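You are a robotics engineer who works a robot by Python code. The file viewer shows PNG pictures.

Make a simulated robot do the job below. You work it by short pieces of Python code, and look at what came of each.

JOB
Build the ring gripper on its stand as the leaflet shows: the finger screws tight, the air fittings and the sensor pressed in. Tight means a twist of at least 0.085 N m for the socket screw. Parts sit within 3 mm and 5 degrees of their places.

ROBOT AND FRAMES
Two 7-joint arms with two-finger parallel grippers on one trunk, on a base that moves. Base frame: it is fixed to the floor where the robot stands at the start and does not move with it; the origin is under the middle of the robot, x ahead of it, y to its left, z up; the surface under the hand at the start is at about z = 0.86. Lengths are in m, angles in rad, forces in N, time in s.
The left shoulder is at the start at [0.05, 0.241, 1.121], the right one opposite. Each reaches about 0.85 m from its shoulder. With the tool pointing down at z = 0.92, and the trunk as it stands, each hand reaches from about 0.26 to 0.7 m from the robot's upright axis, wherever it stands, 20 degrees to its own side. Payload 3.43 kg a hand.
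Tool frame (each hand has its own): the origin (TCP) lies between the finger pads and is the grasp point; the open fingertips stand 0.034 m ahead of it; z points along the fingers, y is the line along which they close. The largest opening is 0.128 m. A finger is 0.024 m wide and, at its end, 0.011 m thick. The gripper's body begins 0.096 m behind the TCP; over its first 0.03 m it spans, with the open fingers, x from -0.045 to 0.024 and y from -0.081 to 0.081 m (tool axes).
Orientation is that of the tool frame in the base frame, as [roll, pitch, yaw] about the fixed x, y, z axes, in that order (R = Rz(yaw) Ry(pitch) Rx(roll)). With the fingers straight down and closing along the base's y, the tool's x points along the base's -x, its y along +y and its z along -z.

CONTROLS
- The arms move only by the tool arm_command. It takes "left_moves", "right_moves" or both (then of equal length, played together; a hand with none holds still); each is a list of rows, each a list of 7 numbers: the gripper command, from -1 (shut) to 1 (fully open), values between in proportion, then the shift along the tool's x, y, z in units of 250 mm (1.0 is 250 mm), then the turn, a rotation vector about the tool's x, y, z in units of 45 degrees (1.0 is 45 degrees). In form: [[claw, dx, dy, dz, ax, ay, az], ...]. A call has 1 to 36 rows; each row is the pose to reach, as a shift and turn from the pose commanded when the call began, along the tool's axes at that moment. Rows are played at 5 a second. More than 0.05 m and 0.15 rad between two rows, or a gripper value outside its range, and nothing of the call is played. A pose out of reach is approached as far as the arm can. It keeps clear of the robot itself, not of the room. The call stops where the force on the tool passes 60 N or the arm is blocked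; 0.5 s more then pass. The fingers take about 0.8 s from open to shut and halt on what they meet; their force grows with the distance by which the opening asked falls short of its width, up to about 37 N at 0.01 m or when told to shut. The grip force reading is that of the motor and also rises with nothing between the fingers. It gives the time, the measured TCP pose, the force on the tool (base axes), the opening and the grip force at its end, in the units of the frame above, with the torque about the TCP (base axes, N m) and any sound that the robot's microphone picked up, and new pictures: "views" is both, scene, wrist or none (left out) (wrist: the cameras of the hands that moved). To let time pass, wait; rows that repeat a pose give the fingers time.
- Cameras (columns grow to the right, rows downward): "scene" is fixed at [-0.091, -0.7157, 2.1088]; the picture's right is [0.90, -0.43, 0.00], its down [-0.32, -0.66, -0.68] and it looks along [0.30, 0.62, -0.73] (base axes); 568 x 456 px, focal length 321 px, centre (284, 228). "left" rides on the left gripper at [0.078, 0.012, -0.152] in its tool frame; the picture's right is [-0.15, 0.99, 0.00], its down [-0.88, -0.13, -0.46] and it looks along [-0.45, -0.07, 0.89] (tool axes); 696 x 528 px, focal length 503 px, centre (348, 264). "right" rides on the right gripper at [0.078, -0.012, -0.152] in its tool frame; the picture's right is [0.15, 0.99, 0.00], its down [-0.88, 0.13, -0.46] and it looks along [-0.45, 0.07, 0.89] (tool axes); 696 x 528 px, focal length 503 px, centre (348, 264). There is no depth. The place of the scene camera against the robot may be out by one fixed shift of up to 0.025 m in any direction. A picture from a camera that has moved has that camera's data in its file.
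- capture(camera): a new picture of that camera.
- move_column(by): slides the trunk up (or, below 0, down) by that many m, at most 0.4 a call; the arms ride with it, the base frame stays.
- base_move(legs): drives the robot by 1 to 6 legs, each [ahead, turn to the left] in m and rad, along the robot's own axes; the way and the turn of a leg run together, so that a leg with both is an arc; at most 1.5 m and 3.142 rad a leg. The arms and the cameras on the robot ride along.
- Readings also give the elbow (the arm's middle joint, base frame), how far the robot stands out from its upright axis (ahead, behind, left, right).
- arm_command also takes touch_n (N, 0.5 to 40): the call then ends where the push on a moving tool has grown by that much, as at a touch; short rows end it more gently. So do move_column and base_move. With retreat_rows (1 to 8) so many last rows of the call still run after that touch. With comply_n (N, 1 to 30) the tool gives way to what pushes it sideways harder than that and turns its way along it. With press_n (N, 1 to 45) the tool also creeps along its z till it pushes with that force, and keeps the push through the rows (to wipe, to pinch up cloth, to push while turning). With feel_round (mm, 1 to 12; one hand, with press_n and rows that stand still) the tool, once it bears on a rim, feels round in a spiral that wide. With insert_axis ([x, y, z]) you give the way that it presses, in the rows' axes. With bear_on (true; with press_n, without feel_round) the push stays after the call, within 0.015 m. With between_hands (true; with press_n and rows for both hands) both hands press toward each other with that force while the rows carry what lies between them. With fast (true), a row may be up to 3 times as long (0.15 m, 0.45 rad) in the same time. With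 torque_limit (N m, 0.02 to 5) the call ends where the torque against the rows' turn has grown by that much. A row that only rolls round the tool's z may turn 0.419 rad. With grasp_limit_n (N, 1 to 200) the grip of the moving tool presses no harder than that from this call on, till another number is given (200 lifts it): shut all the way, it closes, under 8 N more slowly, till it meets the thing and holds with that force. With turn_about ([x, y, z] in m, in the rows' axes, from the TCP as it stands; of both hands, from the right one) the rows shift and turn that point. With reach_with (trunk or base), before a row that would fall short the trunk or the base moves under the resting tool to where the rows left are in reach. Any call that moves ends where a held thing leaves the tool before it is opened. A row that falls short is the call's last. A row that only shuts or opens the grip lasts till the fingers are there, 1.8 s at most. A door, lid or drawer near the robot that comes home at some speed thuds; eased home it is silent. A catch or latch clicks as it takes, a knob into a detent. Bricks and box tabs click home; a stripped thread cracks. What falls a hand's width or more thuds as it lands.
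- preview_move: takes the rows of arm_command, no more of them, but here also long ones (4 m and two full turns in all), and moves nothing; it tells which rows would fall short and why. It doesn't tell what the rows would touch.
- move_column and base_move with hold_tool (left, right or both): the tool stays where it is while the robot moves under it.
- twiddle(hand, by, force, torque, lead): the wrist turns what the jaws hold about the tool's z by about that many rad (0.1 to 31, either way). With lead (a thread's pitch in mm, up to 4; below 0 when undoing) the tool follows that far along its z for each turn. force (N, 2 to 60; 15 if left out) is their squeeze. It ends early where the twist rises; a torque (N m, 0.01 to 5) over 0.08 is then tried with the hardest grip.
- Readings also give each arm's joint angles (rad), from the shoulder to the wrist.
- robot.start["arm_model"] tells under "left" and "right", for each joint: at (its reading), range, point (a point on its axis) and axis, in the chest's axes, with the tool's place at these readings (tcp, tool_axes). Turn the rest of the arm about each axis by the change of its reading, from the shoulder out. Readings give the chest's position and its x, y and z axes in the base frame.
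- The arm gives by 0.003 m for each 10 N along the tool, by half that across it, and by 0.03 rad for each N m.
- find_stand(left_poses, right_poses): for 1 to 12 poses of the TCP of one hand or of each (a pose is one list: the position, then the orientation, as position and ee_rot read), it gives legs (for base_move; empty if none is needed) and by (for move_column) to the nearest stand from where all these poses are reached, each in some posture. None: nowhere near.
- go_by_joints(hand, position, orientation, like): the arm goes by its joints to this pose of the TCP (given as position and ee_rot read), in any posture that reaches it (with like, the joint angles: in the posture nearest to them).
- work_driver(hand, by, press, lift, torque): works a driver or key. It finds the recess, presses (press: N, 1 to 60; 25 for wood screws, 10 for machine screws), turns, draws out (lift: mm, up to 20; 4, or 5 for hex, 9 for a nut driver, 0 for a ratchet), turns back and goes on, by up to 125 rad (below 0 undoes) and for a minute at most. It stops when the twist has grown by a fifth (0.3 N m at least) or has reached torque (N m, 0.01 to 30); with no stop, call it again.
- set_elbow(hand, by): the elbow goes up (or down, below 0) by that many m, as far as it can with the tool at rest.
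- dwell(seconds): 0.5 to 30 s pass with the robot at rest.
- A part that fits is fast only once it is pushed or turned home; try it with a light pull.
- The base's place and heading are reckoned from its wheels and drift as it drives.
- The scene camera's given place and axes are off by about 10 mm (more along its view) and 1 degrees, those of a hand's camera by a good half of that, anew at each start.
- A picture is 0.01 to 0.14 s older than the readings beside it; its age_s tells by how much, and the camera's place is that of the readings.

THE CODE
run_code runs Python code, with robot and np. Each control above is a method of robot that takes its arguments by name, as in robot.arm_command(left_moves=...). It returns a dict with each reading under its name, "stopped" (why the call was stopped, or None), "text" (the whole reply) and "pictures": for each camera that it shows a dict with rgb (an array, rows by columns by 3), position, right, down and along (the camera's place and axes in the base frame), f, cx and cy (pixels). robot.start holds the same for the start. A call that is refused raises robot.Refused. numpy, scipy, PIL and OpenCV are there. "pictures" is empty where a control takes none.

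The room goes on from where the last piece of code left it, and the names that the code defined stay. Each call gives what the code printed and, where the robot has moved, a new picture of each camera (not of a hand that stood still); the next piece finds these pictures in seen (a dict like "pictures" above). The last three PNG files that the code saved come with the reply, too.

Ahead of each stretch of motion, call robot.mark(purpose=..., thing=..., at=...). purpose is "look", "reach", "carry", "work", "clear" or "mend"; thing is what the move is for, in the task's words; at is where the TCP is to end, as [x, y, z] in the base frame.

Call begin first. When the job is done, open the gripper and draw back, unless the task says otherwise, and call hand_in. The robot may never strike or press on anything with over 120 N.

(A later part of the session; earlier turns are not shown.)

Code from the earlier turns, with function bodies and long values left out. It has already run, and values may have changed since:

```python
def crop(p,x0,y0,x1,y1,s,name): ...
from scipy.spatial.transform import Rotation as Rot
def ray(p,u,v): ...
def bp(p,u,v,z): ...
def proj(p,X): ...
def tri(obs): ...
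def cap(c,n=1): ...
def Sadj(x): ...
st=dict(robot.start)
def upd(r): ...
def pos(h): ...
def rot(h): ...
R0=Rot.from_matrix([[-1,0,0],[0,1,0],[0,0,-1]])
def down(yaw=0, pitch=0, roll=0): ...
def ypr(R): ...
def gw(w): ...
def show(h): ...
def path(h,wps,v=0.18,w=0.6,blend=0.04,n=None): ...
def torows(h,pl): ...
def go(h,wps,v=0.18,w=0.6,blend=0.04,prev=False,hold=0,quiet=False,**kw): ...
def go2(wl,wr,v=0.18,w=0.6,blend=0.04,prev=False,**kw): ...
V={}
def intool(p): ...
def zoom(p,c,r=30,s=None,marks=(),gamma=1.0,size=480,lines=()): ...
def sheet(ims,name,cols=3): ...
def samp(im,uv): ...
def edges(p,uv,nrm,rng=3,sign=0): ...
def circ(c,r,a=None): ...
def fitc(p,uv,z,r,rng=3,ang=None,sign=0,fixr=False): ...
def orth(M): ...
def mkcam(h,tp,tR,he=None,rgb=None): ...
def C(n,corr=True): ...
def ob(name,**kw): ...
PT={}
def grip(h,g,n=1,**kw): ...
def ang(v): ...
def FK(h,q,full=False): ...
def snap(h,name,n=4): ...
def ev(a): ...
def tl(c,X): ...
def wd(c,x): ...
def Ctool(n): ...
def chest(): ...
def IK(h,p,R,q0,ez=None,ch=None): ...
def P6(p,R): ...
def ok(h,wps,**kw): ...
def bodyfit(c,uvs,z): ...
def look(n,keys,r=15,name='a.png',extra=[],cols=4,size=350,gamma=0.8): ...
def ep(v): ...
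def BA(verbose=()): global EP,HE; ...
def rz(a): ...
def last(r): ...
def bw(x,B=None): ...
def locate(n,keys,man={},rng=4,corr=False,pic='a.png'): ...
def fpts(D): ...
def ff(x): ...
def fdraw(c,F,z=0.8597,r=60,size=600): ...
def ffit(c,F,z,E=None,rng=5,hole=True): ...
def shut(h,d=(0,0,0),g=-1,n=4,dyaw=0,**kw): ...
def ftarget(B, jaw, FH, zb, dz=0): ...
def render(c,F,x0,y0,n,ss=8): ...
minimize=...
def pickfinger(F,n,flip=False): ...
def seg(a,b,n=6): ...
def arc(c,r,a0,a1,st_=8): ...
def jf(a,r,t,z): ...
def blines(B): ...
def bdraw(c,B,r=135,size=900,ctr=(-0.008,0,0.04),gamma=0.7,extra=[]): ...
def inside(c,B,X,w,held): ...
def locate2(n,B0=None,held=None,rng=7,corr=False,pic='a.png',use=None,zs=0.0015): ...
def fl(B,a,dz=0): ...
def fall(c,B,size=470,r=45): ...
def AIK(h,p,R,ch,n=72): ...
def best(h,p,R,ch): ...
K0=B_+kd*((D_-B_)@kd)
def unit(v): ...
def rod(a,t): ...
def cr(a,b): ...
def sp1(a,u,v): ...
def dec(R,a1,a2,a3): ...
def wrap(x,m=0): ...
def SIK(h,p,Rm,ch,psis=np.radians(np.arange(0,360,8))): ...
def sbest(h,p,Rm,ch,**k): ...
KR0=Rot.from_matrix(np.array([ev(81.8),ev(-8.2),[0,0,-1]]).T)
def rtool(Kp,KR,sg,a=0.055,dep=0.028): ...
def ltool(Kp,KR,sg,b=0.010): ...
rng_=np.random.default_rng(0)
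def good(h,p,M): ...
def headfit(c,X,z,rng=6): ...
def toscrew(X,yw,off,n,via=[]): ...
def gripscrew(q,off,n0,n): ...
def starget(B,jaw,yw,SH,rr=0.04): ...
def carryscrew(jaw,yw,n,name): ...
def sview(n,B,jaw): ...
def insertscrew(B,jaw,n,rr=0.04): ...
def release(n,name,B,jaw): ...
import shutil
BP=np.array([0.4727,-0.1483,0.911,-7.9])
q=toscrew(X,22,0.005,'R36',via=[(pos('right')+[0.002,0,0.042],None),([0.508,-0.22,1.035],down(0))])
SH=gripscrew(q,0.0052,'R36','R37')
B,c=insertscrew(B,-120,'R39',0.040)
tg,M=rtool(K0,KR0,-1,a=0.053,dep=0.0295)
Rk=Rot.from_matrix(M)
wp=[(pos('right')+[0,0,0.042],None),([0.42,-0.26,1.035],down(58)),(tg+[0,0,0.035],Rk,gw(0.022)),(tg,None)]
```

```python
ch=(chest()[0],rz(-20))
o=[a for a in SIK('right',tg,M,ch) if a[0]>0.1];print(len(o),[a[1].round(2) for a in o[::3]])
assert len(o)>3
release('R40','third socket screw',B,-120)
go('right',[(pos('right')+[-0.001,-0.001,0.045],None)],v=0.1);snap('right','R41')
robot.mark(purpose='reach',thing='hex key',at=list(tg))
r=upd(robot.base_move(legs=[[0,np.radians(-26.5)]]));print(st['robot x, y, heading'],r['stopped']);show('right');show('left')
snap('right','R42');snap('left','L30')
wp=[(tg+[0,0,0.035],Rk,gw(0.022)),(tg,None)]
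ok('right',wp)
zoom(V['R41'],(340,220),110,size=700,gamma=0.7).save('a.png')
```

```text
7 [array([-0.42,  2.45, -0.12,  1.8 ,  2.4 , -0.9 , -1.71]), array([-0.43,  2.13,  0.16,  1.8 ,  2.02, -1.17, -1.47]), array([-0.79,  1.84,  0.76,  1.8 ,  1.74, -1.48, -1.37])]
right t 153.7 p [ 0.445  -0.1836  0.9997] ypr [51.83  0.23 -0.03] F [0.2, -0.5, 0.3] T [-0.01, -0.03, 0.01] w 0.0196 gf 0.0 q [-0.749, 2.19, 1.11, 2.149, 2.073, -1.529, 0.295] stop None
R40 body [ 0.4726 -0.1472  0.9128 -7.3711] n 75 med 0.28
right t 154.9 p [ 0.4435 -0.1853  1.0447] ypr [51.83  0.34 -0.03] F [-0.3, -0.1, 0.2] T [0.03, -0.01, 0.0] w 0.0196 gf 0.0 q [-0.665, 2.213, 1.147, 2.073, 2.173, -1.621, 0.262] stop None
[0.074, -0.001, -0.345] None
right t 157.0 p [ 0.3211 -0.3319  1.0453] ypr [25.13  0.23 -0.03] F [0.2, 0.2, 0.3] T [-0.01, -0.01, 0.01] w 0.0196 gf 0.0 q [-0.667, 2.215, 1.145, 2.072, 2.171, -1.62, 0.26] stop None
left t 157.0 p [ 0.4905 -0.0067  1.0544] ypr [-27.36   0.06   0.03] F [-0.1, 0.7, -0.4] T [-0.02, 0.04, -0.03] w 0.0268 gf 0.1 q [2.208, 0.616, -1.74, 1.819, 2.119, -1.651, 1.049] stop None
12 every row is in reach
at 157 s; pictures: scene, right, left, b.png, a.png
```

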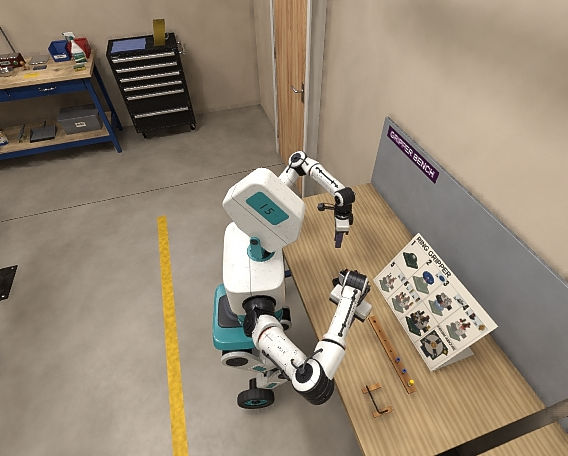

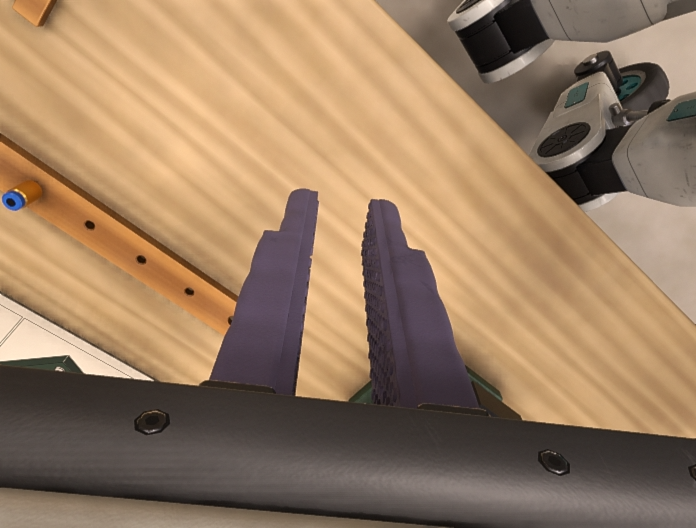

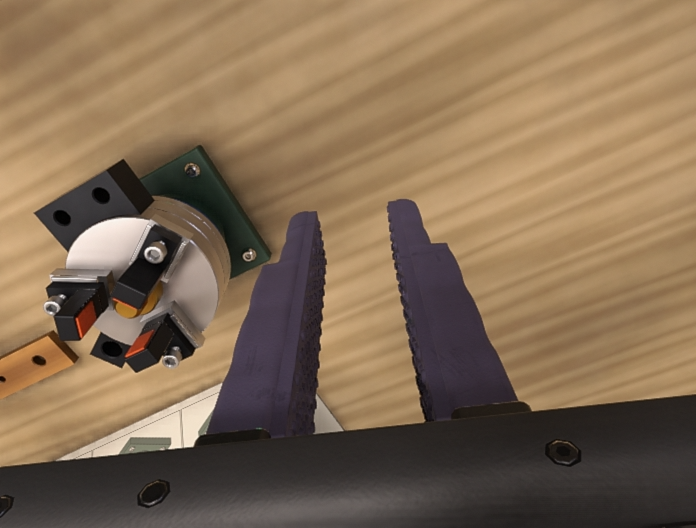

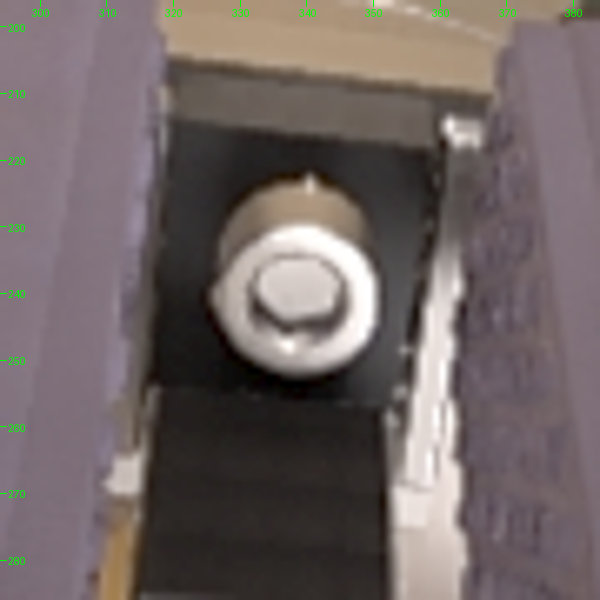

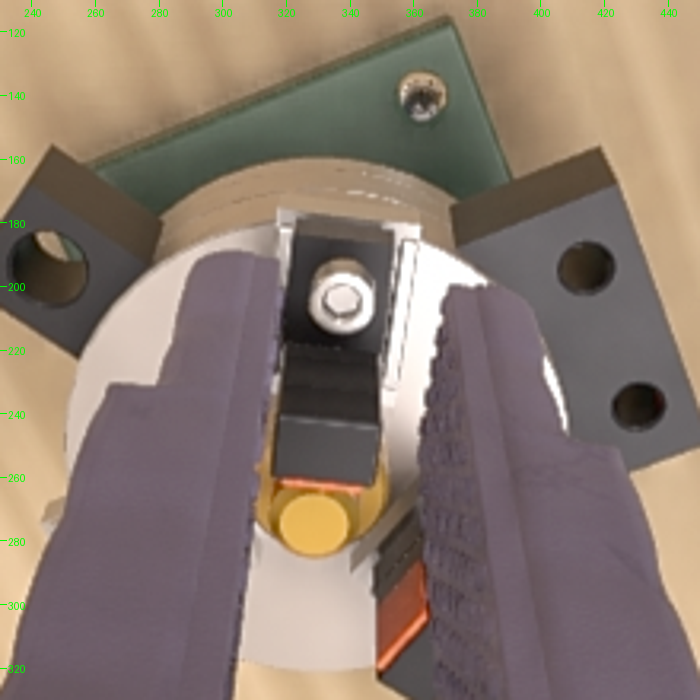

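```python
go('right',wp,v=0.15,blend=0.018);snap('right','R43');c=C('R43')
def klines(Kp,KR): M=KR.as_matrix();return [np.array([Kp+M[:,1]*0.034,Kp,Kp+M[:,0]*0.0914])]
zoom(c,(348,200),140,size=900,lines=[proj(c,l) for l in klines(K0,KR0)],marks=proj(c,[PT['rest1a'],PT['rest1b']])).save('a.png')
B,c=locate2('L30',BP,pic=None)
sheet([zoom(c,proj(c,bw(jf(a,.04,0,.056),B)),25,size=470,gamma=0.6,lines=[proj(c,circ(bw(jf(a,.04,0,.0595),B),0.0047))]) for a in(120,0,-120)],'b.png')
```

```text
right t 159.7 p [ 0.3104 -0.5494  0.8972] ypr [81.74 -0.17  0.32] F [-0.5, 0.6, 0.4] T [0.02, 0.03, -0.01] w 0.0196 gf 0.1 q [-0.833, 1.826, 0.81, 1.805, 1.726, -1.497, -1.358] stop None
L30 body [ 0.4738 -0.1488  0.9113 -6.8473] n 161 med 0.35
at 160 s; pictures: scene, right, a.png, b.png
```

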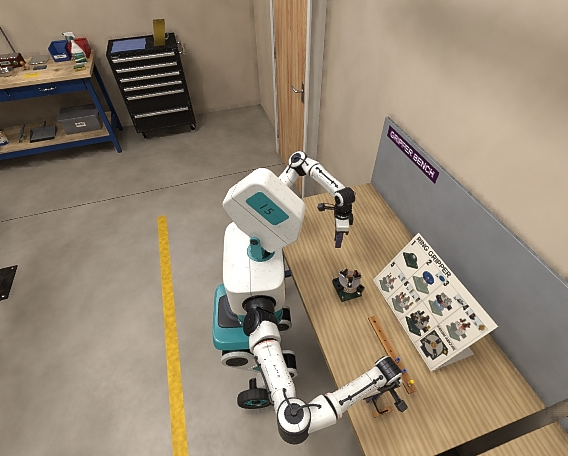

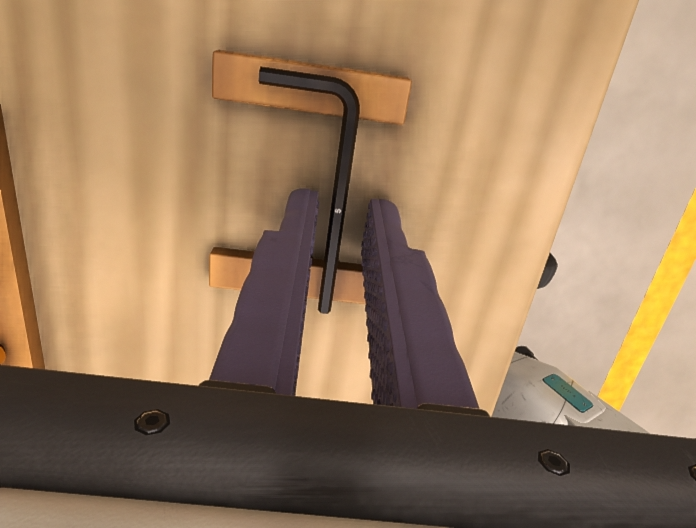

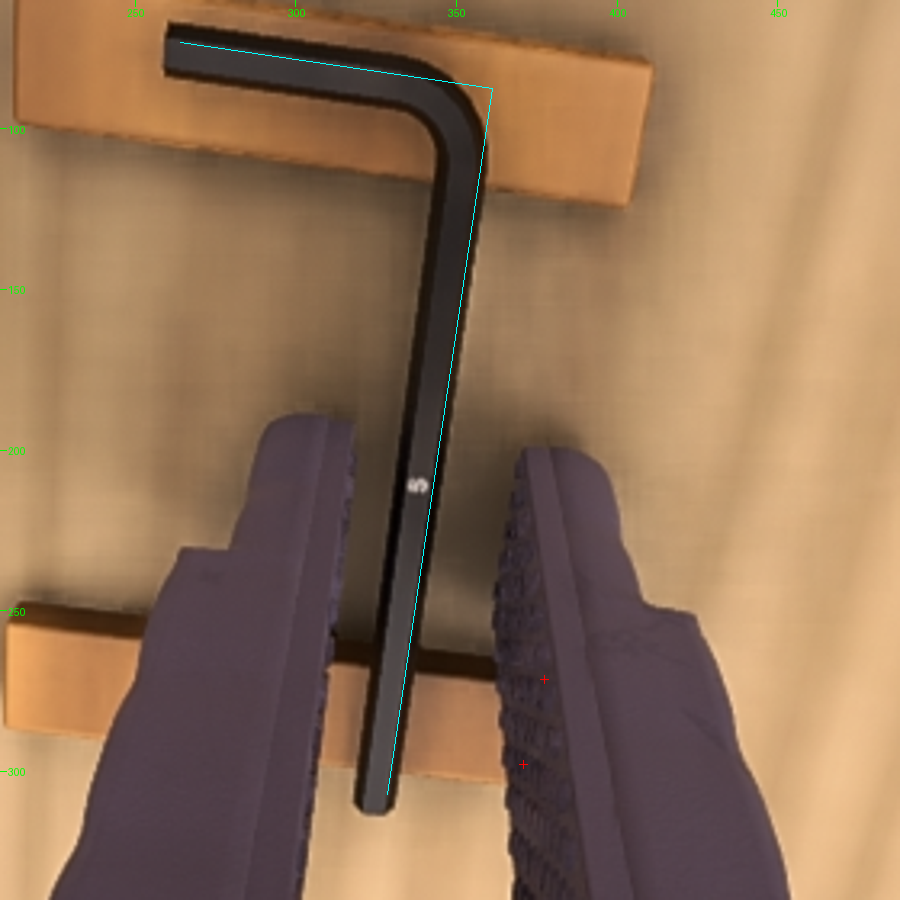

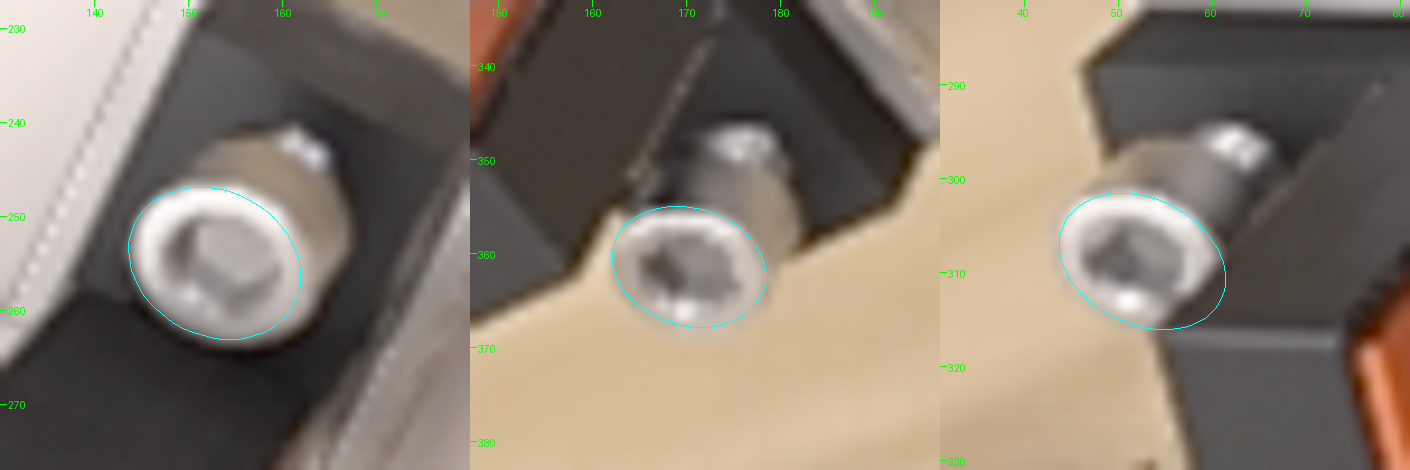

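```python
def darkline(c,A,B_,n=12,hw=12):
    """centre and width of a dark bar between two pixels"""
    A,B_=np.array(A,float),np.array(B_,float);d=unit(B_-A);nn=np.array([-d[1],d[0]]);t=np.arange(-hw,hw+.01,0.1);o=[]
    for s in np.linspace(0,1,n):
        p=A+s*(B_-A);v=samp(c['rgb'].astype(float),p+t[:,None]*nn)[:,0];lo=np.percentile(v,15)
        i0=np.argmax(v<(lo+v[:8].mean())/2);i1=len(v)-1-np.argmax(v[::-1]<(lo+v[-8:].mean())/2);o.append(np.r_[p+nn*(t[i0]+t[i1])/2,t[i1]-t[i0]])
    return np.array(o)
def line3(c,o,z):
    X=np.array([bp(c,u,v,z) for u,v,_ in o]);m=X.mean(0);d=np.linalg.svd(X-m)[2][0];d*=np.sign(d@(X[-1]-X[0]));return m,d
o=np.r_[darkline(c,(349,125),(338,205)),darkline(c,(328.5,275),(325,308),5,10)];m,d=line3(c,o,0.868)
m2,d2=line3(c,darkline(c,(325,83),(266,76)),0.868);Kc=m+d*((m2-m)@d);tip=bp(c,324.3,313.5,0.8705);print(Kc,ang(d),ang(d2),(tip-Kc)@d,(bp(c,259,75,0.869)-Kc)@d2,o[:,2].round(1))
dd=Kc+d*0.053-c['tp'];dd[2]=-0.0005;print(dd)
shut('right',dd,dyaw=ang(d)-ypr(rot('right'))[0],grasp_limit_n=200,n=5);snap('right','R44');c=C('R44')
zoom(c,(348,200),140,size=900).save('a.png')
```

```text
[0.4662 0.0155 0.868 ] -45.792696869153204 -145.50374395101787 0.169420044988605 0.06236430922260908 [ 4.2 11.6 18.5 18.7 15.7 24.  11.8  8.6  8.5  7.3 16.2 16.7  6.5  7.8  5.8  6.8  8.1]
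[ 0.0126 -0.0158 -0.0005]
Traceback (most recent call last):
  File "code90", line 14, in <module>
    shut('right',dd,dyaw=ang(d)-ypr(rot('right'))[0],grasp_limit_n=200,n=5);snap('right','R44');c=C('R44')
    ~~~~^^^^^^^^^^^^^^^^^^^^^^^^^^^^^^^^^^^^^^^^^^^^^^^^^^^^^^^^^^^^^^^^^^^
  File "code52", line 18, in shut
    r=upd(robot.arm_command(**{h+'_moves':[[GR[h]]+d]+[[g]+d]*n},**kw));GR[h]=g;show(h);return r
          ~~~~~~~~~~~~~~~~~^^^^^^^^^^^^^^^^^^^^^^^^^^^^^^^^^^^^^^^^^^^
Refused: row 1 steps farther than a row can; nothing moved
at 160 s; pictures: scene
```

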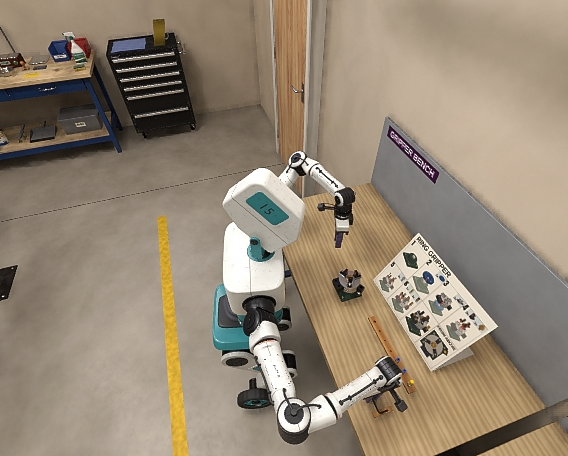

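```python
c=C('R43')
o=np.r_[darkline(c,(349,125),(338,205)),darkline(c,(328.5,275),(325,308),5,10)];m,d=line3(c,o,0.868)
m2,d2=line3(c,darkline(c,(325,83),(266,76)),0.868);Kc=m+d*((m2-m)@d);tip=bp(c,324.3,313.5,0.8705);print(Kc,ang(d),ang(d2),(tip-Kc)@d,(bp(c,259,75,0.869)-Kc)@d2,o[:,2].round(1))
dd=Kc+d*0.053-c['tp'];dd[2]=-0.0005;dy=ang(d)-ypr(rot('right'))[0];print(dd,dy)
assert np.linalg.norm(dd)<0.005 and abs(dy)<3
shut('right',dd,dyaw=dy,grasp_limit_n=200,n=5);snap('right','R44');c=C('R44')
zoom(c,(348,200),140,size=900).save('a.png')
```

```text
[ 0.305  -0.6017  0.868 ] 82.10890240619106 -7.847456161727422 0.09248570749154389 0.033409488153942665 [15.9 15.9 15.8 15.7 15.5 15.5 15.2 15.1 15.  14.9 14.9 14.7 13.7 13.7 13.6 13.4 12.9]
[ 0.0019  0.0002 -0.0005] 0.3711642711272418
right t 161.3 p [ 0.3128 -0.5493  0.895 ] ypr [82.08 -0.23  0.15] F [-0.2, -0.1, 0.1] T [0.04, 0.0, -0.01] w 0.0043 gf 37.2 q [-0.84, 1.834, 0.81, 1.799, 1.73, -1.491, -1.367] stop None
at 161 s; pictures: scene, right, a.png
```

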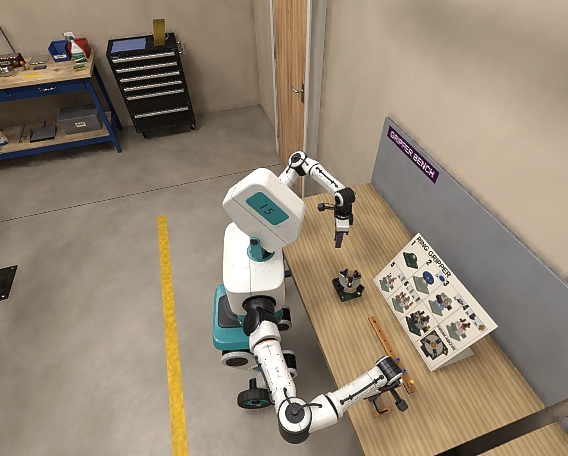

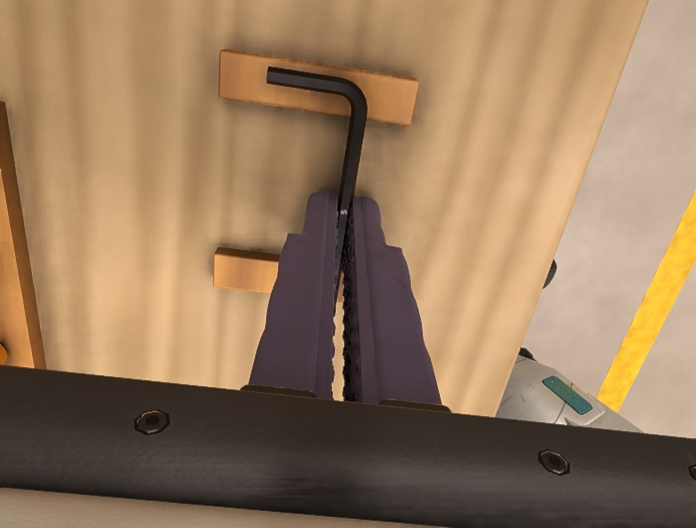

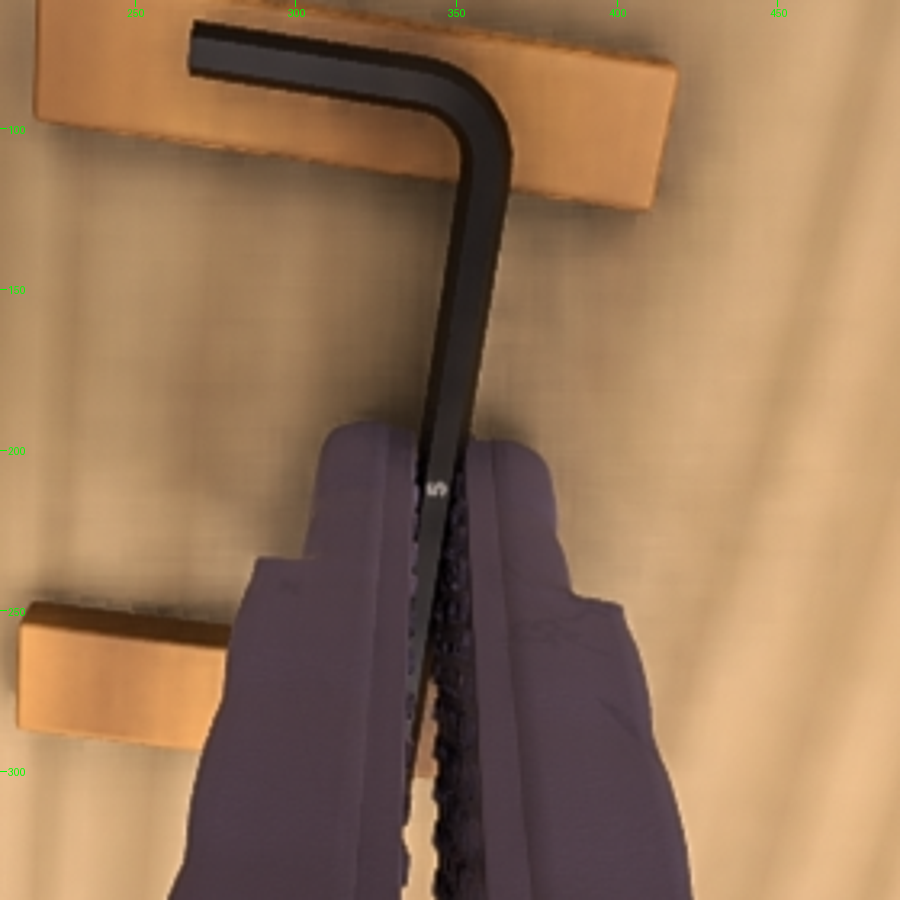

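```python
KPICK=(pos('right'),rot('right'));ch=chest()
def Kor(az,al,ro): return rz(az)*Rot.from_euler('y',al,degrees=True)*Rot.from_euler('x',ro,degrees=True)*Rot.from_matrix([[1,0,0],[0,-1,0],[0,0,-1]])
def hcost(x,rep=False):
    Kp=x[:3]*0.1;KR=Kor(*(x[3:]*30));l=good('left',*ltool(Kp,KR,-1));l2=good('left',*ltool(Kp,KR,-1,0.06));r_=good('right',*rtool(Kp,KR,-1,0.053))
    rotn=np.degrees((KR*KR0.inv()).magnitude())+90-x[4]*30;tipz=(Kp+KR.apply([0.093,0,0]))[2]
    if rep: print(Kp,x[3:]*30,rotn,tipz,l,l2,r_,sep='\n')
    return -min(l[0],l2[0],r_[0],0.25)*4+rotn/200+max(0,1.06-tipz)*20+abs(Kp[2]-1.1)
s=minimize(hcost,[4.6,-2.0,11.3,-2.2,1.2,0],method='Nelder-Mead',options=dict(initial_simplex=np.array([4.6,-2.0,11.3,-2.2,1.2,0])+np.vstack([np.zeros(6),0.4*np.eye(6)]),maxfev=500));hcost(s.x,True)
Kp=s.x[:3]*0.1;KR=Kor(*(s.x[3:]*30))
pr,Mr=rtool(Kp,KR,-1,0.053);pl,Ml=ltool(Kp,KR,-1,0.06)
wr=[(pos('right')+[0,0,0.045],None),(pr,Rot.from_matrix(Mr))];wl=[(pl,Rot.from_matrix(Ml),gw(0.03))]
print(pr,ypr(Rot.from_matrix(Mr)),pl,ypr(Rot.from_matrix(Ml)))
go2(wl,wr,w=0.6,blend=0.025,prev=True)
```

```text
[ 0.4207 -0.224   1.1471]
[-101.135    69.4739   27.2652]
182.72614405160084
1.0600001908818444
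(np.float64(0.2598123617247194), array([ 2.182 ,  0.1326, -1.463 ,  1.3321,  2.1728, -1.5119, -2.1402]), array([0.448 , 0.1446, 1.2792]))
(np.float64(0.25000775890197524), array([ 2.1123,  0.1   , -1.2081,  1.226 ,  2.0309, -1.7424, -2.109 ]), array([0.4541, 0.1329, 1.2656]))
(np.float64(0.249999942203656), array([-0.609 ,  1.7206,  0.8557,  2.2469,  2.5943, -0.6005,  2.15  ]), array([-0.0211, -0.5449,  1.1424]))
[ 0.4001 -0.2626  1.1062] [-101.135   -69.4739   27.2652] [ 0.4248 -0.2033  1.2033] [143.1007  -9.2434  18.4078]
27 left hand would fall short: row 21, 22, 23, 24, 25, 26, 27 (row 21: joint 5, 7 at its end (1 is at the shoulder); short by 0.007 m and 0.087 rad; another posture of the arm reaches the last pose; with reach_with the robot looks for a place from which the rows are in reach)
right hand would fall short: row 22, 23, 24, 25, 26, 27 (row 22: joint 7 at its end (1 is at the shoulder); short by 0.005 m and 0.052 rad; another posture of the arm reaches the last pose; with reach_with the robot looks for a place from which the rows are in reach)
at 161 s; pictures: scene
```

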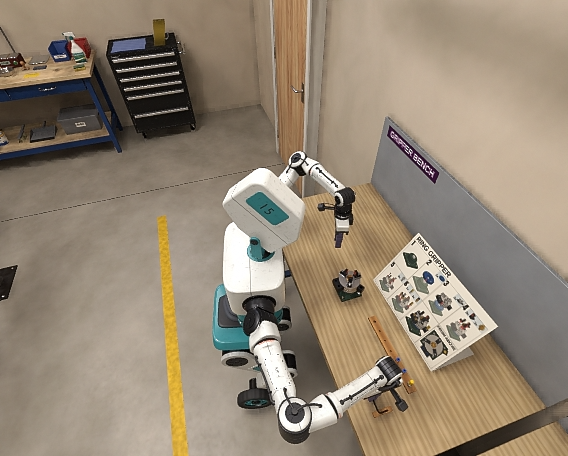

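```python
cands=[]
for i in range(6000):
    Kp=np.array([rng_.uniform(0.36,0.52),rng_.uniform(-0.32,-0.08),rng_.uniform(1.08,1.16)]);e=(rng_.uniform(-95,-30),rng_.uniform(15,65),rng_.uniform(-10,60));KR=Kor(*e)
    if (Kp+KR.apply([0.093,0,0]))[2]<1.05: continue
    pr,Mr=rtool(Kp,KR,-1,0.053);r_=good('right',pr,Mr)
    if r_[0]<0.15: continue
    for sl in(1,-1):
        pl,Ml=ltool(Kp,KR,sl,0.055);l=good('left',*ltool(Kp,KR,sl));l2=good('left',pl,Ml) if l[0]>0.15 else l
        if l2[0]>0.15:
            a1,a2,a3=np.degrees((KR*KR0.inv()).magnitude()),np.degrees((Rot.from_matrix(Ml)*rot('left').inv()).magnitude()),90-e[1]
            cands.append((a1+a2+2*a3,a1,a2,a3,sl,Kp,e,l,r_))
cands.sort(key=lambda a:a[0]);print(len(cands));okc=[]
for sl_ in(1,-1):
  for a in [a for a in cands if a[4]==sl_][:6]:
    KR=Kor(*a[6]);pr,Mr=rtool(a[5],KR,-1,0.053);pl,Ml=ltool(a[5],KR,a[4],0.055)
    print(np.round(a[:5]),a[5].round(3),np.round(a[6]),'L',a[7][1].round(2),'R',a[8][1].round(2))
    r=go2([(pl,Rot.from_matrix(Ml),gw(0.03))],[(pos('right')+[0,0,0.045],None),(pr,Rot.from_matrix(Mr))],blend=0.025,prev=True)
    if 'every row' in r['text']: okc.append(a)
```

```text
1526
[248. 168.  29.  26.   1.] [ 0.511 -0.172  1.154] [-82.  64.  49.] L [ 2.23  0.36 -1.59  1.42  2.14 -1.41  0.78] R [-0.57  2.27  0.64  2.09 -2.62 -0.3   1.1 ]
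28 every row is in reach
[249. 169.  28.  26.   1.] [ 0.416 -0.251  1.141] [-82.  64.  47.] L [ 2.33  0.12 -1.64  1.45  2.2  -1.26  1.03] R [-0.03  2.37 -0.14  2.2  -2.37 -0.76  0.75]
28 right hand would fall short: row 21, 22, 23, 24, 25, 26, 27, 28 (row 21: joint 7 at its end (1 is at the shoulder); short by 0.005 m and 0.052 rad; another posture of the arm reaches the last pose; with reach_with the robot looks for a place from which the rows are in reach)
[249. 171.  26.  26.   1.] [ 0.419 -0.177  1.153] [-87.  64.  34.] L [ 2.23  0.35 -1.45  1.64  2.13 -1.4   1.21] R [-0.96  1.84  1.28  2.23  2.52 -0.63  2.19]
29 right hand would fall short: row 24, 25, 26, 27, 28, 29 (row 24: joint 7 at its end (1 is at the shoulder); short by 0.013 m and 0.105 rad; another posture of the arm reaches the last pose; with reach_with the robot looks for a place from which the rows are in reach)
[249. 162.  34.  27.   1.] [ 0.453 -0.254  1.144] [-90.  63.  48.] L [ 2.16  0.13 -1.49  1.32  2.09 -1.38  0.79] R [-0.05  2.15  0.06  2.24 -2.64 -0.39  1.05]
27 right hand would fall short: row 22, 23, 24, 25, 26, 27 (row 22: joint 7 at its end (1 is at the shoulder); short by 0.004 m and 0.035 rad; another posture of the arm reaches the last pose; with reach_with the robot looks for a place from which the rows are in reach)
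[250. 171.  28.  26.   1.] [ 0.506 -0.257  1.151] [-76.  64.  52.] L [ 2.16  0.09 -1.52  1.16  2.01 -1.43  0.85] R [-0.42  2.39  0.21  1.89 -2.36 -0.75  0.8 ]
29 right hand would fall short: row 22, 23, 24, 25, 26, 27, 28, 29 (row 22: joint 1, 7 at its end (1 is at the shoulder); short by 0.005 m and 0.07 rad; another posture of the arm reaches the last pose; with reach_with the robot looks for a place from which the rows are in reach)
[250. 167.  30.  27.   1.] [ 0.426 -0.277  1.148] [-85.  63.  46.] L [ 2.31  0.05 -1.65  1.3   2.23 -1.26  0.92] R [-0.02  2.37 -0.17  2.13 -2.42 -0.78  0.81]
28 right hand would fall short: row 21, 22, 23, 24, 25, 26, 27, 28 (row 21: joint 7 at its end (1 is at the shoulder); short by 0.005 m and 0.052 rad; another posture of the arm reaches the last pose; with reach_with the robot looks for a place from which the rows are in reach)
[387. 163. 158.  33.  -1.] [ 0.432 -0.285  1.151] [-90.  57.  50.] L [ 1.85  0.   -1.03  1.35  1.62 -1.59 -2.23] R [ 0.23  1.73  0.06  2.23  2.41 -0.57  2.12]
27 left hand would fall short: row 22, 23, 24, 25, 26, 27 (row 22: joint 5, 7 at its end (1 is at the shoulder); short by 0.004 m and 0.035 rad; another posture of the arm reaches the last pose; with reach_with the robot looks for a place from which the rows are in reach)
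right hand would fall short: row 22, 23, 24, 25, 26, 27 (row 22: joint 7 at its end (1 is at the shoulder); short by 0.011 m and 0.122 rad; another posture of the arm reaches the last pose; with reach_with the robot looks for a place from which the rows are in reach)
[387. 167. 167.  27.  -1.] [ 0.426 -0.277  1.148] [-85.  63.  46.] L [ 2.16  0.04 -1.43  1.3   2.   -1.4  -2.13] R [-0.02  2.37 -0.17  2.13 -2.42 -0.78  0.81]
28 left hand would fall short: row 22, 23, 24, 25, 26, 27, 28 (row 22: joint 5, 7 at its end (1 is at the shoulder); short by 0.008 m and 0.087 rad; another posture of the arm reaches the last pose; with reach_with the robot looks for a place from which the rows are in reach)
right hand would fall short: row 21, 22, 23, 24, 25, 26, 27, 28 (row 21: joint 7 at its end (1 is at the shoulder); short by 0.008 m and 0.07 rad; another posture of the arm reaches the last pose; with reach_with the robot looks for a place from which the rows are in reach)
[389. 149. 136.  52.  -1.] [ 0.366 -0.306  1.109] [-63.  38.   6.] L [ 2.23  0.05 -1.53  1.9   1.34 -1.09 -0.31] R [-0.89  2.33  1.07  1.32  2.68 -1.82  1.34]
25 left hand would fall short: row 14, 15, 16, 17, 18, 19, 20, 21, 22, 23, 24, 25 (row 14: the arm would meet the robot's body; short by 0.009 m and 0.07 rad; the last pose is in reach with the trunk moved by 0.05 m; with reach_with the robot looks for a place from which the rows are in reach)
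[389. 162. 163.  32.  -1.] [ 0.38  -0.193  1.147] [-41.  58.  58.] L [ 2.56  0.16 -1.6   1.78  2.02 -1.33 -1.3 ] R [-0.4   2.4   0.23  1.94 -2.58 -1.13  0.67]
27 left hand would fall short: row 17, 18, 19, 20, 21, 22, 23, 24, 25, 26, 27 (row 17: the arm would meet the robot's body; short by 0.005 m and 0.052 rad; the last pose is in reach with the trunk moved by -0.15 m; with reach_with the robot looks for a place from which the rows are in reach)
right hand would fall short: row 20, 21, 22, 23, 24, 25, 26, 27 (row 20: joint 1, 5 at its end (1 is at the shoulder); short by 0.009 m and 0.07 rad; another posture of the arm reaches the last pose; with reach_with the robot looks for a place from which the rows are in reach)
[390. 169. 169.  26.  -1.] [ 0.416 -0.251  1.141] [-82.  64.  47.] L [ 2.33  0.12 -1.64  1.45  2.2  -1.26 -2.11] R [-0.03  2.37 -0.14  2.2  -2.37 -0.76  0.75]
28 left hand would fall short: row 22, 23, 24, 25, 26, 27, 28 (row 22: joint 5, 7 at its end (1 is at the shoulder); short by 0.01 m and 0.122 rad; another posture of the arm reaches the last pose; with reach_with the robot looks for a place from which the rows are in reach)
right hand would fall short: row 21, 22, 23, 24, 25, 26, 27, 28 (row 21: joint 7 at its end (1 is at the shoulder); short by 0.005 m and 0.052 rad; another posture of the arm reaches the last pose; with reach_with the robot looks for a place from which the rows are in reach)
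[390. 170. 167.  26.  -1.] [ 0.427 -0.219  1.136] [-49.  64.  56.] L [ 2.34  0.13 -1.56  1.58  1.95 -1.41 -1.54] R [-0.54  2.39  0.27  1.81 -2.55 -1.13  0.74]
28 right hand would fall short: row 19, 20, 21, 22, 23, 24, 25, 26, 27, 28 (row 19: joint 1, 5 at its end (1 is at the shoulder); short by 0.014 m and 0.122 rad; another posture of the arm reaches the last pose; with reach_with the robot looks for a place from which the rows are in reach)
at 161 s; pictures: scene
```

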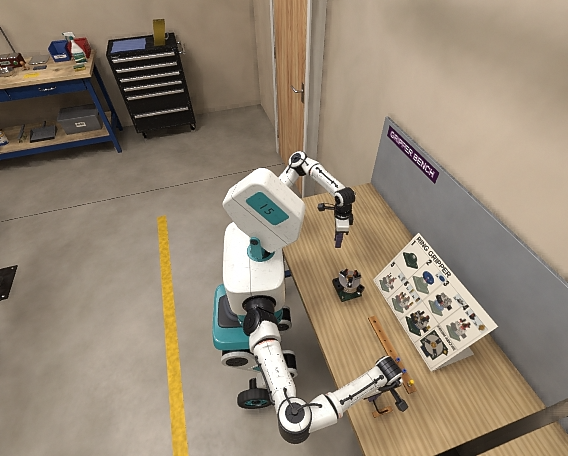

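```python
LB1,LB2=np.array([0.610,-0.157,0.86]),np.array([0.553,-0.576,0.86]);LU=ev(-8)*0.152+[0,0,0.258]
LP=np.array([LB1+(LB2-LB1)*a+LU*b for a in np.linspace(0,1,22) for b in np.linspace(0,1,16)])
AP=np.array([bw(jf(a,r,0,z)) for a in range(0,360,30) for r,z in((0.03,0.078),(0.05,0.06),(0.07,0.03))])
HP=np.array([[x,y,z] for x in(-.045,.025) for y in(-.085,0,.085) for z in(-.096,-.14)]+[[.1,0,-.15],[.08,0,-.13],[.1,0,-.19]]+[[x,y,-.24] for x in(-.045,.045) for y in(-.045,.045)]+[[x,y,.034] for x in(-.04,.055) for y in(-.035,.02)])
def clear(p,M):
    X=p+HP@M.T;return min(np.linalg.norm(X[:,None]-LP[None],axis=2).min(),np.linalg.norm(X[:,None]-AP[None],axis=2).min())
import io,contextlib
okc=[];nt=0
for a in [a for a in cands if a[4]==-1]:
    KR=Kor(*a[6]);pr,Mr=rtool(a[5],KR,-1,0.053);pl,Ml=ltool(a[5],KR,a[4],0.055)
    if clear(pr,Mr)<0.055 or a[7][1][1]<0.15 or abs(a[7][1][6])>1.6: continue
    wl=[(pl,Rot.from_matrix(Ml),gw(0.03))];wr=[(pos('right')+[0,0,0.045],None),(pr,Rot.from_matrix(Mr))];nt+=1
    cl=min(clear(p,R.as_matrix()) for p,R,g in path('right',wr)+path('left',wl)[2:])
    if cl<0.045: continue
    with contextlib.redirect_stdout(io.StringIO()): r=go2(wl,wr,blend=0.025,prev=True)
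    if 'every row' in r['text']: okc.append(a);print(np.round(a[:5]),a[5].round(3),np.round(a[6]),round(cl,3),'L',a[7][1].round(2),'R',a[8][1].round(2))
    if len(okc)>7 or nt>150: break
print(nt)
```

```text
[403. 170. 170.  32.  -1.] [ 0.404 -0.231  1.153] [-57.  58.  50.] 0.059 L [ 2.36  0.15 -1.51  1.65  1.92 -1.33 -1.49] R [-0.31  2.39  0.14  1.88 -2.61 -1.11  0.81]
[407. 177. 171.  29.  -1.] [ 0.366 -0.239  1.135] [-76.  61.  31.] 0.058 L [ 2.34  0.17 -1.54  1.68  2.06 -1.21 -1.51] R [-0.12  2.38 -0.04  2.01 -2.71 -1.1   0.97]
[410. 166. 154.  45.  -1.] [ 0.421 -0.107  1.121] [-79.  45.  10.] 0.058 L [ 2.35  0.83 -1.64  2.22  1.97 -0.94 -1.28] R [-0.94  2.41  1.28  1.75  2.71 -1.15  1.94]
[411. 162. 153.  48.  -1.] [ 0.381 -0.233  1.157] [-74.  42.  14.] 0.062 L [ 2.37  0.36 -1.56  1.97  1.77 -0.93 -0.94] R [-0.95  2.17  1.4   1.61  2.63 -1.55  1.82]
[412. 161. 144.  53.  -1.] [ 0.384 -0.287  1.111] [-78.  37.  -1.] 0.053 L [ 2.26  0.26 -1.66  1.97  1.48 -0.73 -0.56] R [-0.86  2.33  1.08  1.38  2.67 -1.75  1.6 ]
[412. 167. 157.  44.  -1.] [ 0.383 -0.254  1.129] [-77.  46.  15.] 0.057 L [ 2.33  0.29 -1.61  1.9   1.81 -0.9  -1.07] R [-0.98  2.07  1.34  1.67  2.63 -1.47  1.78]
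[413. 156. 147.  55.  -1.] [ 0.369 -0.21   1.117] [-70.  35.  10.] 0.058 L [ 2.57  0.4  -1.79  2.26  1.44 -0.68 -0.39] R [-0.76  2.3   1.11  1.67  2.69 -1.48  1.68]
[414. 168. 168.  39.  -1.] [ 0.365 -0.152  1.148] [-65.  51.  39.] 0.066 L [ 2.43  0.47 -1.46  2.09  1.93 -1.18 -1.27] R [-0.93  1.93  1.34  2.14  2.64 -0.91  1.89]
21
at 161 s; pictures: scene
```

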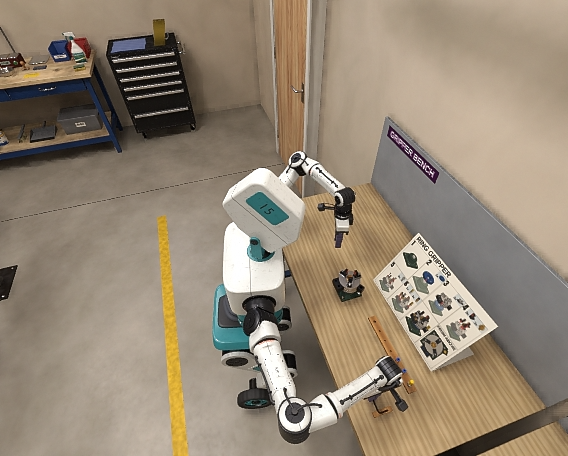

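```python
Kp=np.array([0.383,-0.245,1.135]);KR=Kor(-76,44,14)
pr,Mr=rtool(Kp,KR,-1,0.053);pl,Ml=ltool(Kp,KR,-1,0.055);Rr_,Rl_=Rot.from_matrix(Mr),Rot.from_matrix(Ml)
wl=[(pl,Rl_,gw(0.03))];wr=[(pos('right')+[0,0,0.045],None),(pr,Rr_)]
n=max(len(path('left',wl,blend=0.025)),len(path('right',wr,blend=0.025)))
KT=np.array([[x,0,0.028] for x in np.linspace(-0.04,0.053,8)]+[[0.053,y,0.028] for y in(-0.015,-0.034)]+[[0,0,z] for z in(0,-0.05,-0.1)])
FT=np.array([[x,y,z] for x in(-.012,.012) for y in(-.026,-.015,.015,.026) for z in(.034,0,-.05)])
dm=[np.linalg.norm((a[0]+a[1].apply(FT))[:,None]-(b[0]+b[1].apply(KT))[None],axis=2).min() for a,b in zip(path('left',wl,blend=0.025,n=n),path('right',wr,blend=0.025,n=n))];print(np.round(dm,3))
r1=go2(wl,wr,blend=0.025,prev=True);r2=go2(wl+[(ltool(Kp,KR,-1,0.006)[0],None)],wr,blend=0.025,prev=True)
if 'every row' in r1['text'] and 'every row' in r2['text'] and min(dm)>0.02:
    robot.mark(purpose='carry',thing='hex key (to the left hand)',at=list(pr))
    go2(wl,wr,blend=0.025);snap('left','L31');snap('right','R45')
    c=C('L31');KW=lambda:pos('right')+rot('right').apply([[0.053,-0.0335,0.028],[0.053,0,0.028],[-0.0395,0,0.028]])
    sheet([zoom(c,(350,200),110,size=700,gamma=0.7,lines=[proj(c,KW())]),zoom(V['R45'],(348,160),140,size=700,gamma=0.7)],'a.png')
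```

```text
[0.523 0.511 0.493 0.473 0.454 0.435 0.417 0.399 0.382 0.366 0.35  0.334 0.319 0.304 0.289 0.275 0.258 0.237 0.213 0.185 0.157 0.129 0.102 0.076
 0.053 0.034 0.028 0.026]
28 every row is in reach
28 every row is in reach
left t 167.5 p [ 0.3735 -0.2071  1.1721] ypr [-175.59  -10.26   45.07] F [-0.2, 0.2, 0.5] T [0.0, 0.01, 0.0] w 0.0301 gf 0.0 q [2.115, 0.37, -1.255, 1.983, 1.676, -1.225, -0.979] stop None
right t 167.5 p [ 0.3873 -0.303   1.1194] ypr [-75.72 -44.    14.59] F [0.4, -0.7, -0.5] T [-0.03, -0.02, -0.01] w 0.0043 gf 37.3 q [-0.709, 2.166, 0.986, 1.662, 2.786, -1.422, 1.644] stop None
at 168 s; pictures: scene, right, left, a.png
```

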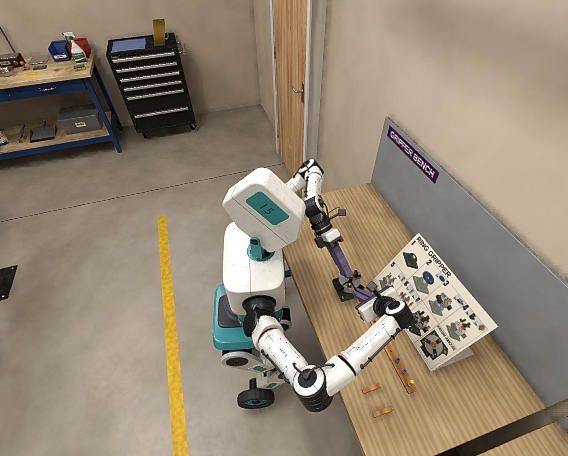

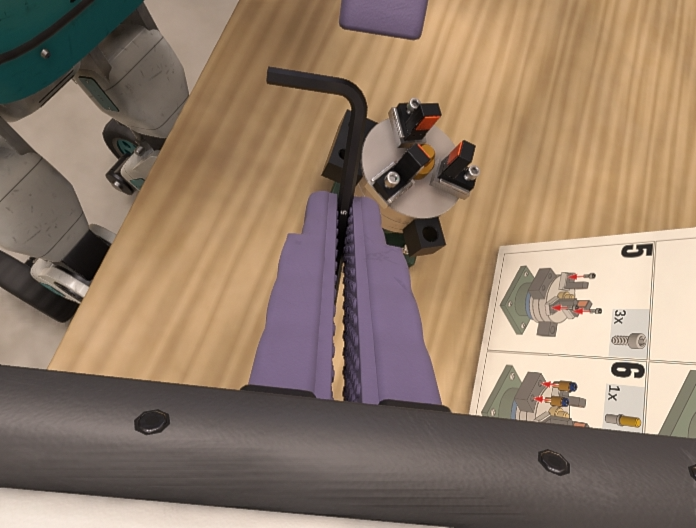

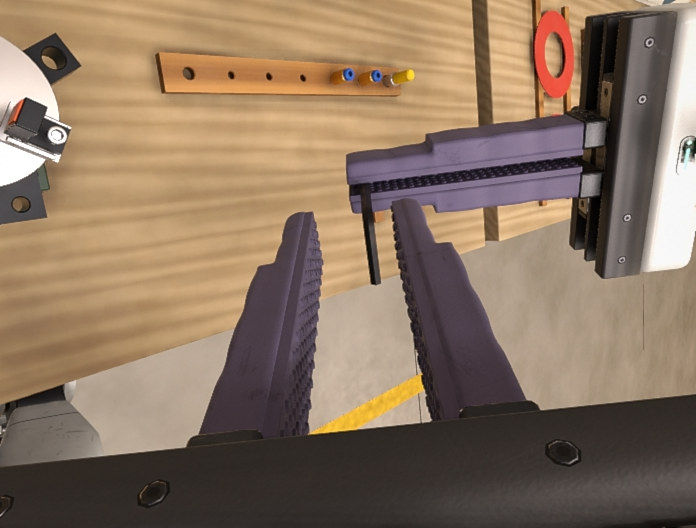

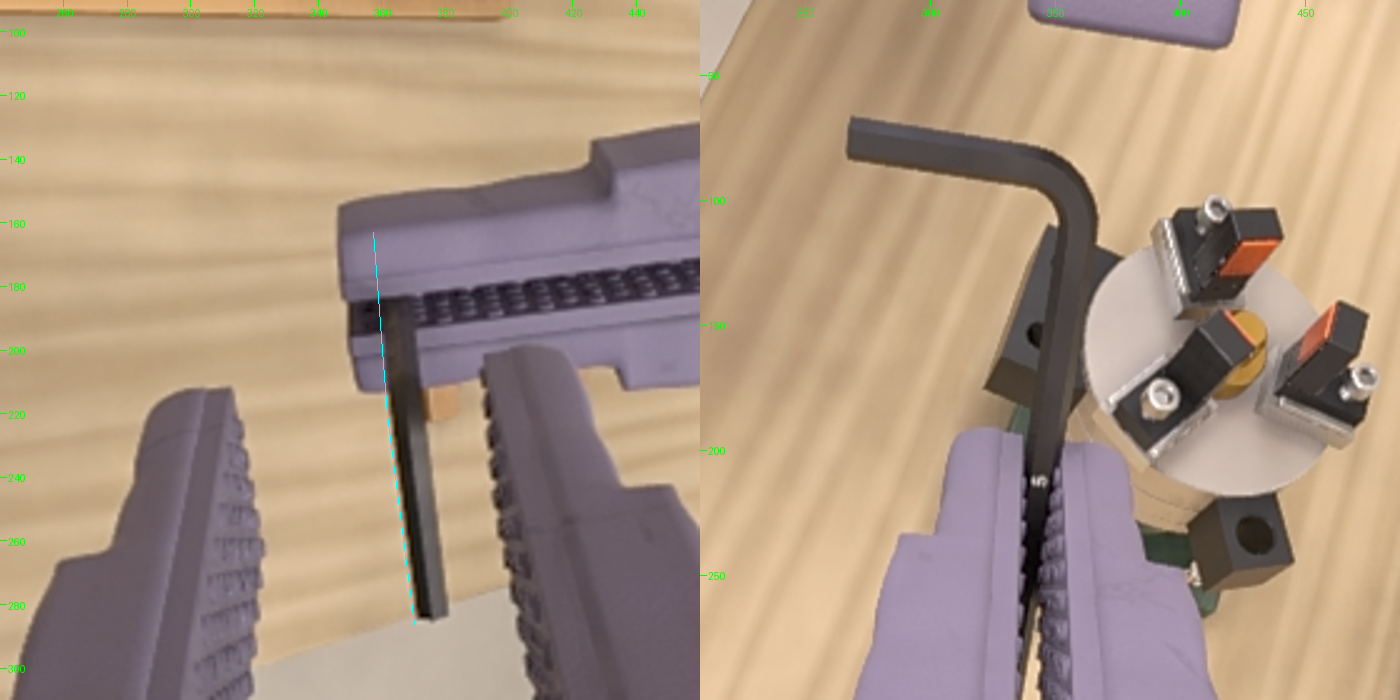

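```python
cr_=mkcam('right',np.zeros(3),R0,rgb=V['R44']['rgb'])
for dep in(0.027,0.028):
    m,d=line3(cr_,darkline(cr_,(357,125),(347,185)),-dep);m2,d2=line3(cr_,darkline(cr_,(332,83),(273,76)),-dep);print(dep,m+d*((m2-m)@d),ang(d),ang(d2))
cl,c=C('L31'),C('R45')
pts=[wd(cl,[x,y,z]) for x in(-.012,.012) for y in(.015,.026) for z in(.034,.028)]
pts2=[wd(c,[x,y,.034]) for x in(-.012,.012) for y in(-.0132,-.0022,.0022,.0132)]
sheet([zoom(c,(380,40),60,size=700,marks=proj(c,pts)),zoom(cl,(365,185),45,size=700,gamma=0.6,marks=proj(cl,pts2))],'a.png')
def bpplane(c,uv,P0,n): o,d=ray(c,*uv);return o+d*((P0-o)@n)/(d@n)
for uv,z in(((366,188),0.097),((375.5,283),0.055)): print(tl(cl,bpplane(cl,uv,wd(cl,[0,0,z]),cl['tR'].apply([0,0,1]))))
print([tl(cl,x) for x in KW()],np.degrees((cl['tR'].inv()*c['tR']*Rr_.inv()*Rl_).as_rotvec()))
```

```text
0.027 [-0.0528  0.0005 -0.027 ] -0.4908527890966325 -90.21369215693505
0.028 [-0.0526  0.0005 -0.028 ] -0.49085278909663477 -90.21369215693507
[-0.0031  0.0061  0.097 ]
[-0.0361  0.0051  0.055 ]
[array([-0.0363,  0.0025,  0.0528]), array([-0.0028,  0.0027,  0.0529]), array([-0.003 ,  0.0028,  0.1454])] [-0.0584 -0.1374  0.3931]
at 168 s; pictures: a.png
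```

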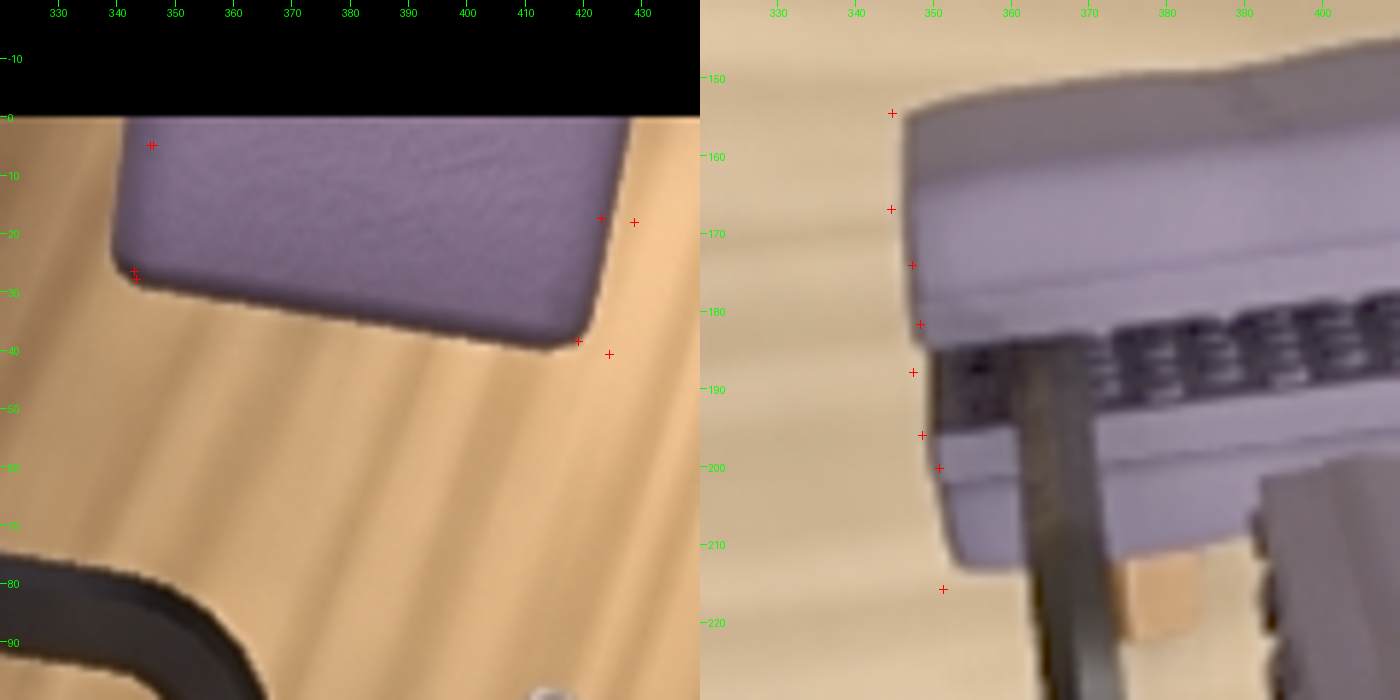

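```python
Rn=rot('left')*Rot.from_rotvec(np.radians([-0.3,-0.63,0.5]))
tg=wd(cl,[-0.0018,0.0056,0.0532])-Rn.apply([0,0,0.009])
robot.mark(purpose='reach',thing='hex key',at=list(tg))
assert ok('left',[(tg,Rn)])
go('left',[(tg-Rn.apply([0,0,0.03]),Rn),(tg,None,gw(0.02))],v=0.06,blend=0.01);show('right')
snap('left','L32');snap('right','R46');cl,c=C('L32'),C('R46')
KW=lambda:pos('right')+rot('right').apply([[0.053,-0.033,0.0255],[0.053,0.0005,0.0255],[-0.0395,-0.0003,0.0255]])
print([tl(cl,x) for x in KW()])
pts=[wd(cl,[x,y,z]) for x in(-.012,0,.012) for y in(.010,.021) for z in(.034,.02)]
sheet([zoom(c,(360,130),70,size=700,marks=proj(c,pts),lines=[proj(c,[wd(cl,[0,0,0.034]),wd(cl,[0,0,0.06])])]),zoom(cl,(357,250),80,size=700,gamma=0.6,lines=[proj(cl,[wd(cl,x) for x in([-0.0335,0,0.009],[0,0,0.009],[0,0,0.05])])])],'a.png')
```

```text
3 every row is in reach
left t 169.0 p [ 0.3789 -0.2411  1.1453] ypr [-176.45  -10.14   45.35] F [-0.5, -0.1, 0.5] T [0.01, -0.01, 0.0] w 0.0208 gf 0.1 q [2.073, 0.295, -1.328, 1.943, 1.587, -1.152, -0.969] stop None
right t 169.0 p [ 0.3872 -0.303   1.1194] ypr [-75.55 -44.18  14.64] F [-1.2, 0.3, -0.5] T [0.0, 0.01, -0.01] w 0.0043 gf 36.9 q [-0.709, 2.166, 0.986, 1.662, 2.786, -1.422, 1.644] stop None
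[array([-0.0338,  0.0002,  0.0099]), array([-0.0003,  0.0001,  0.0095]), array([-0.0001, -0.0008,  0.102 ])]
at 169 s; pictures: scene, left, a.png
```

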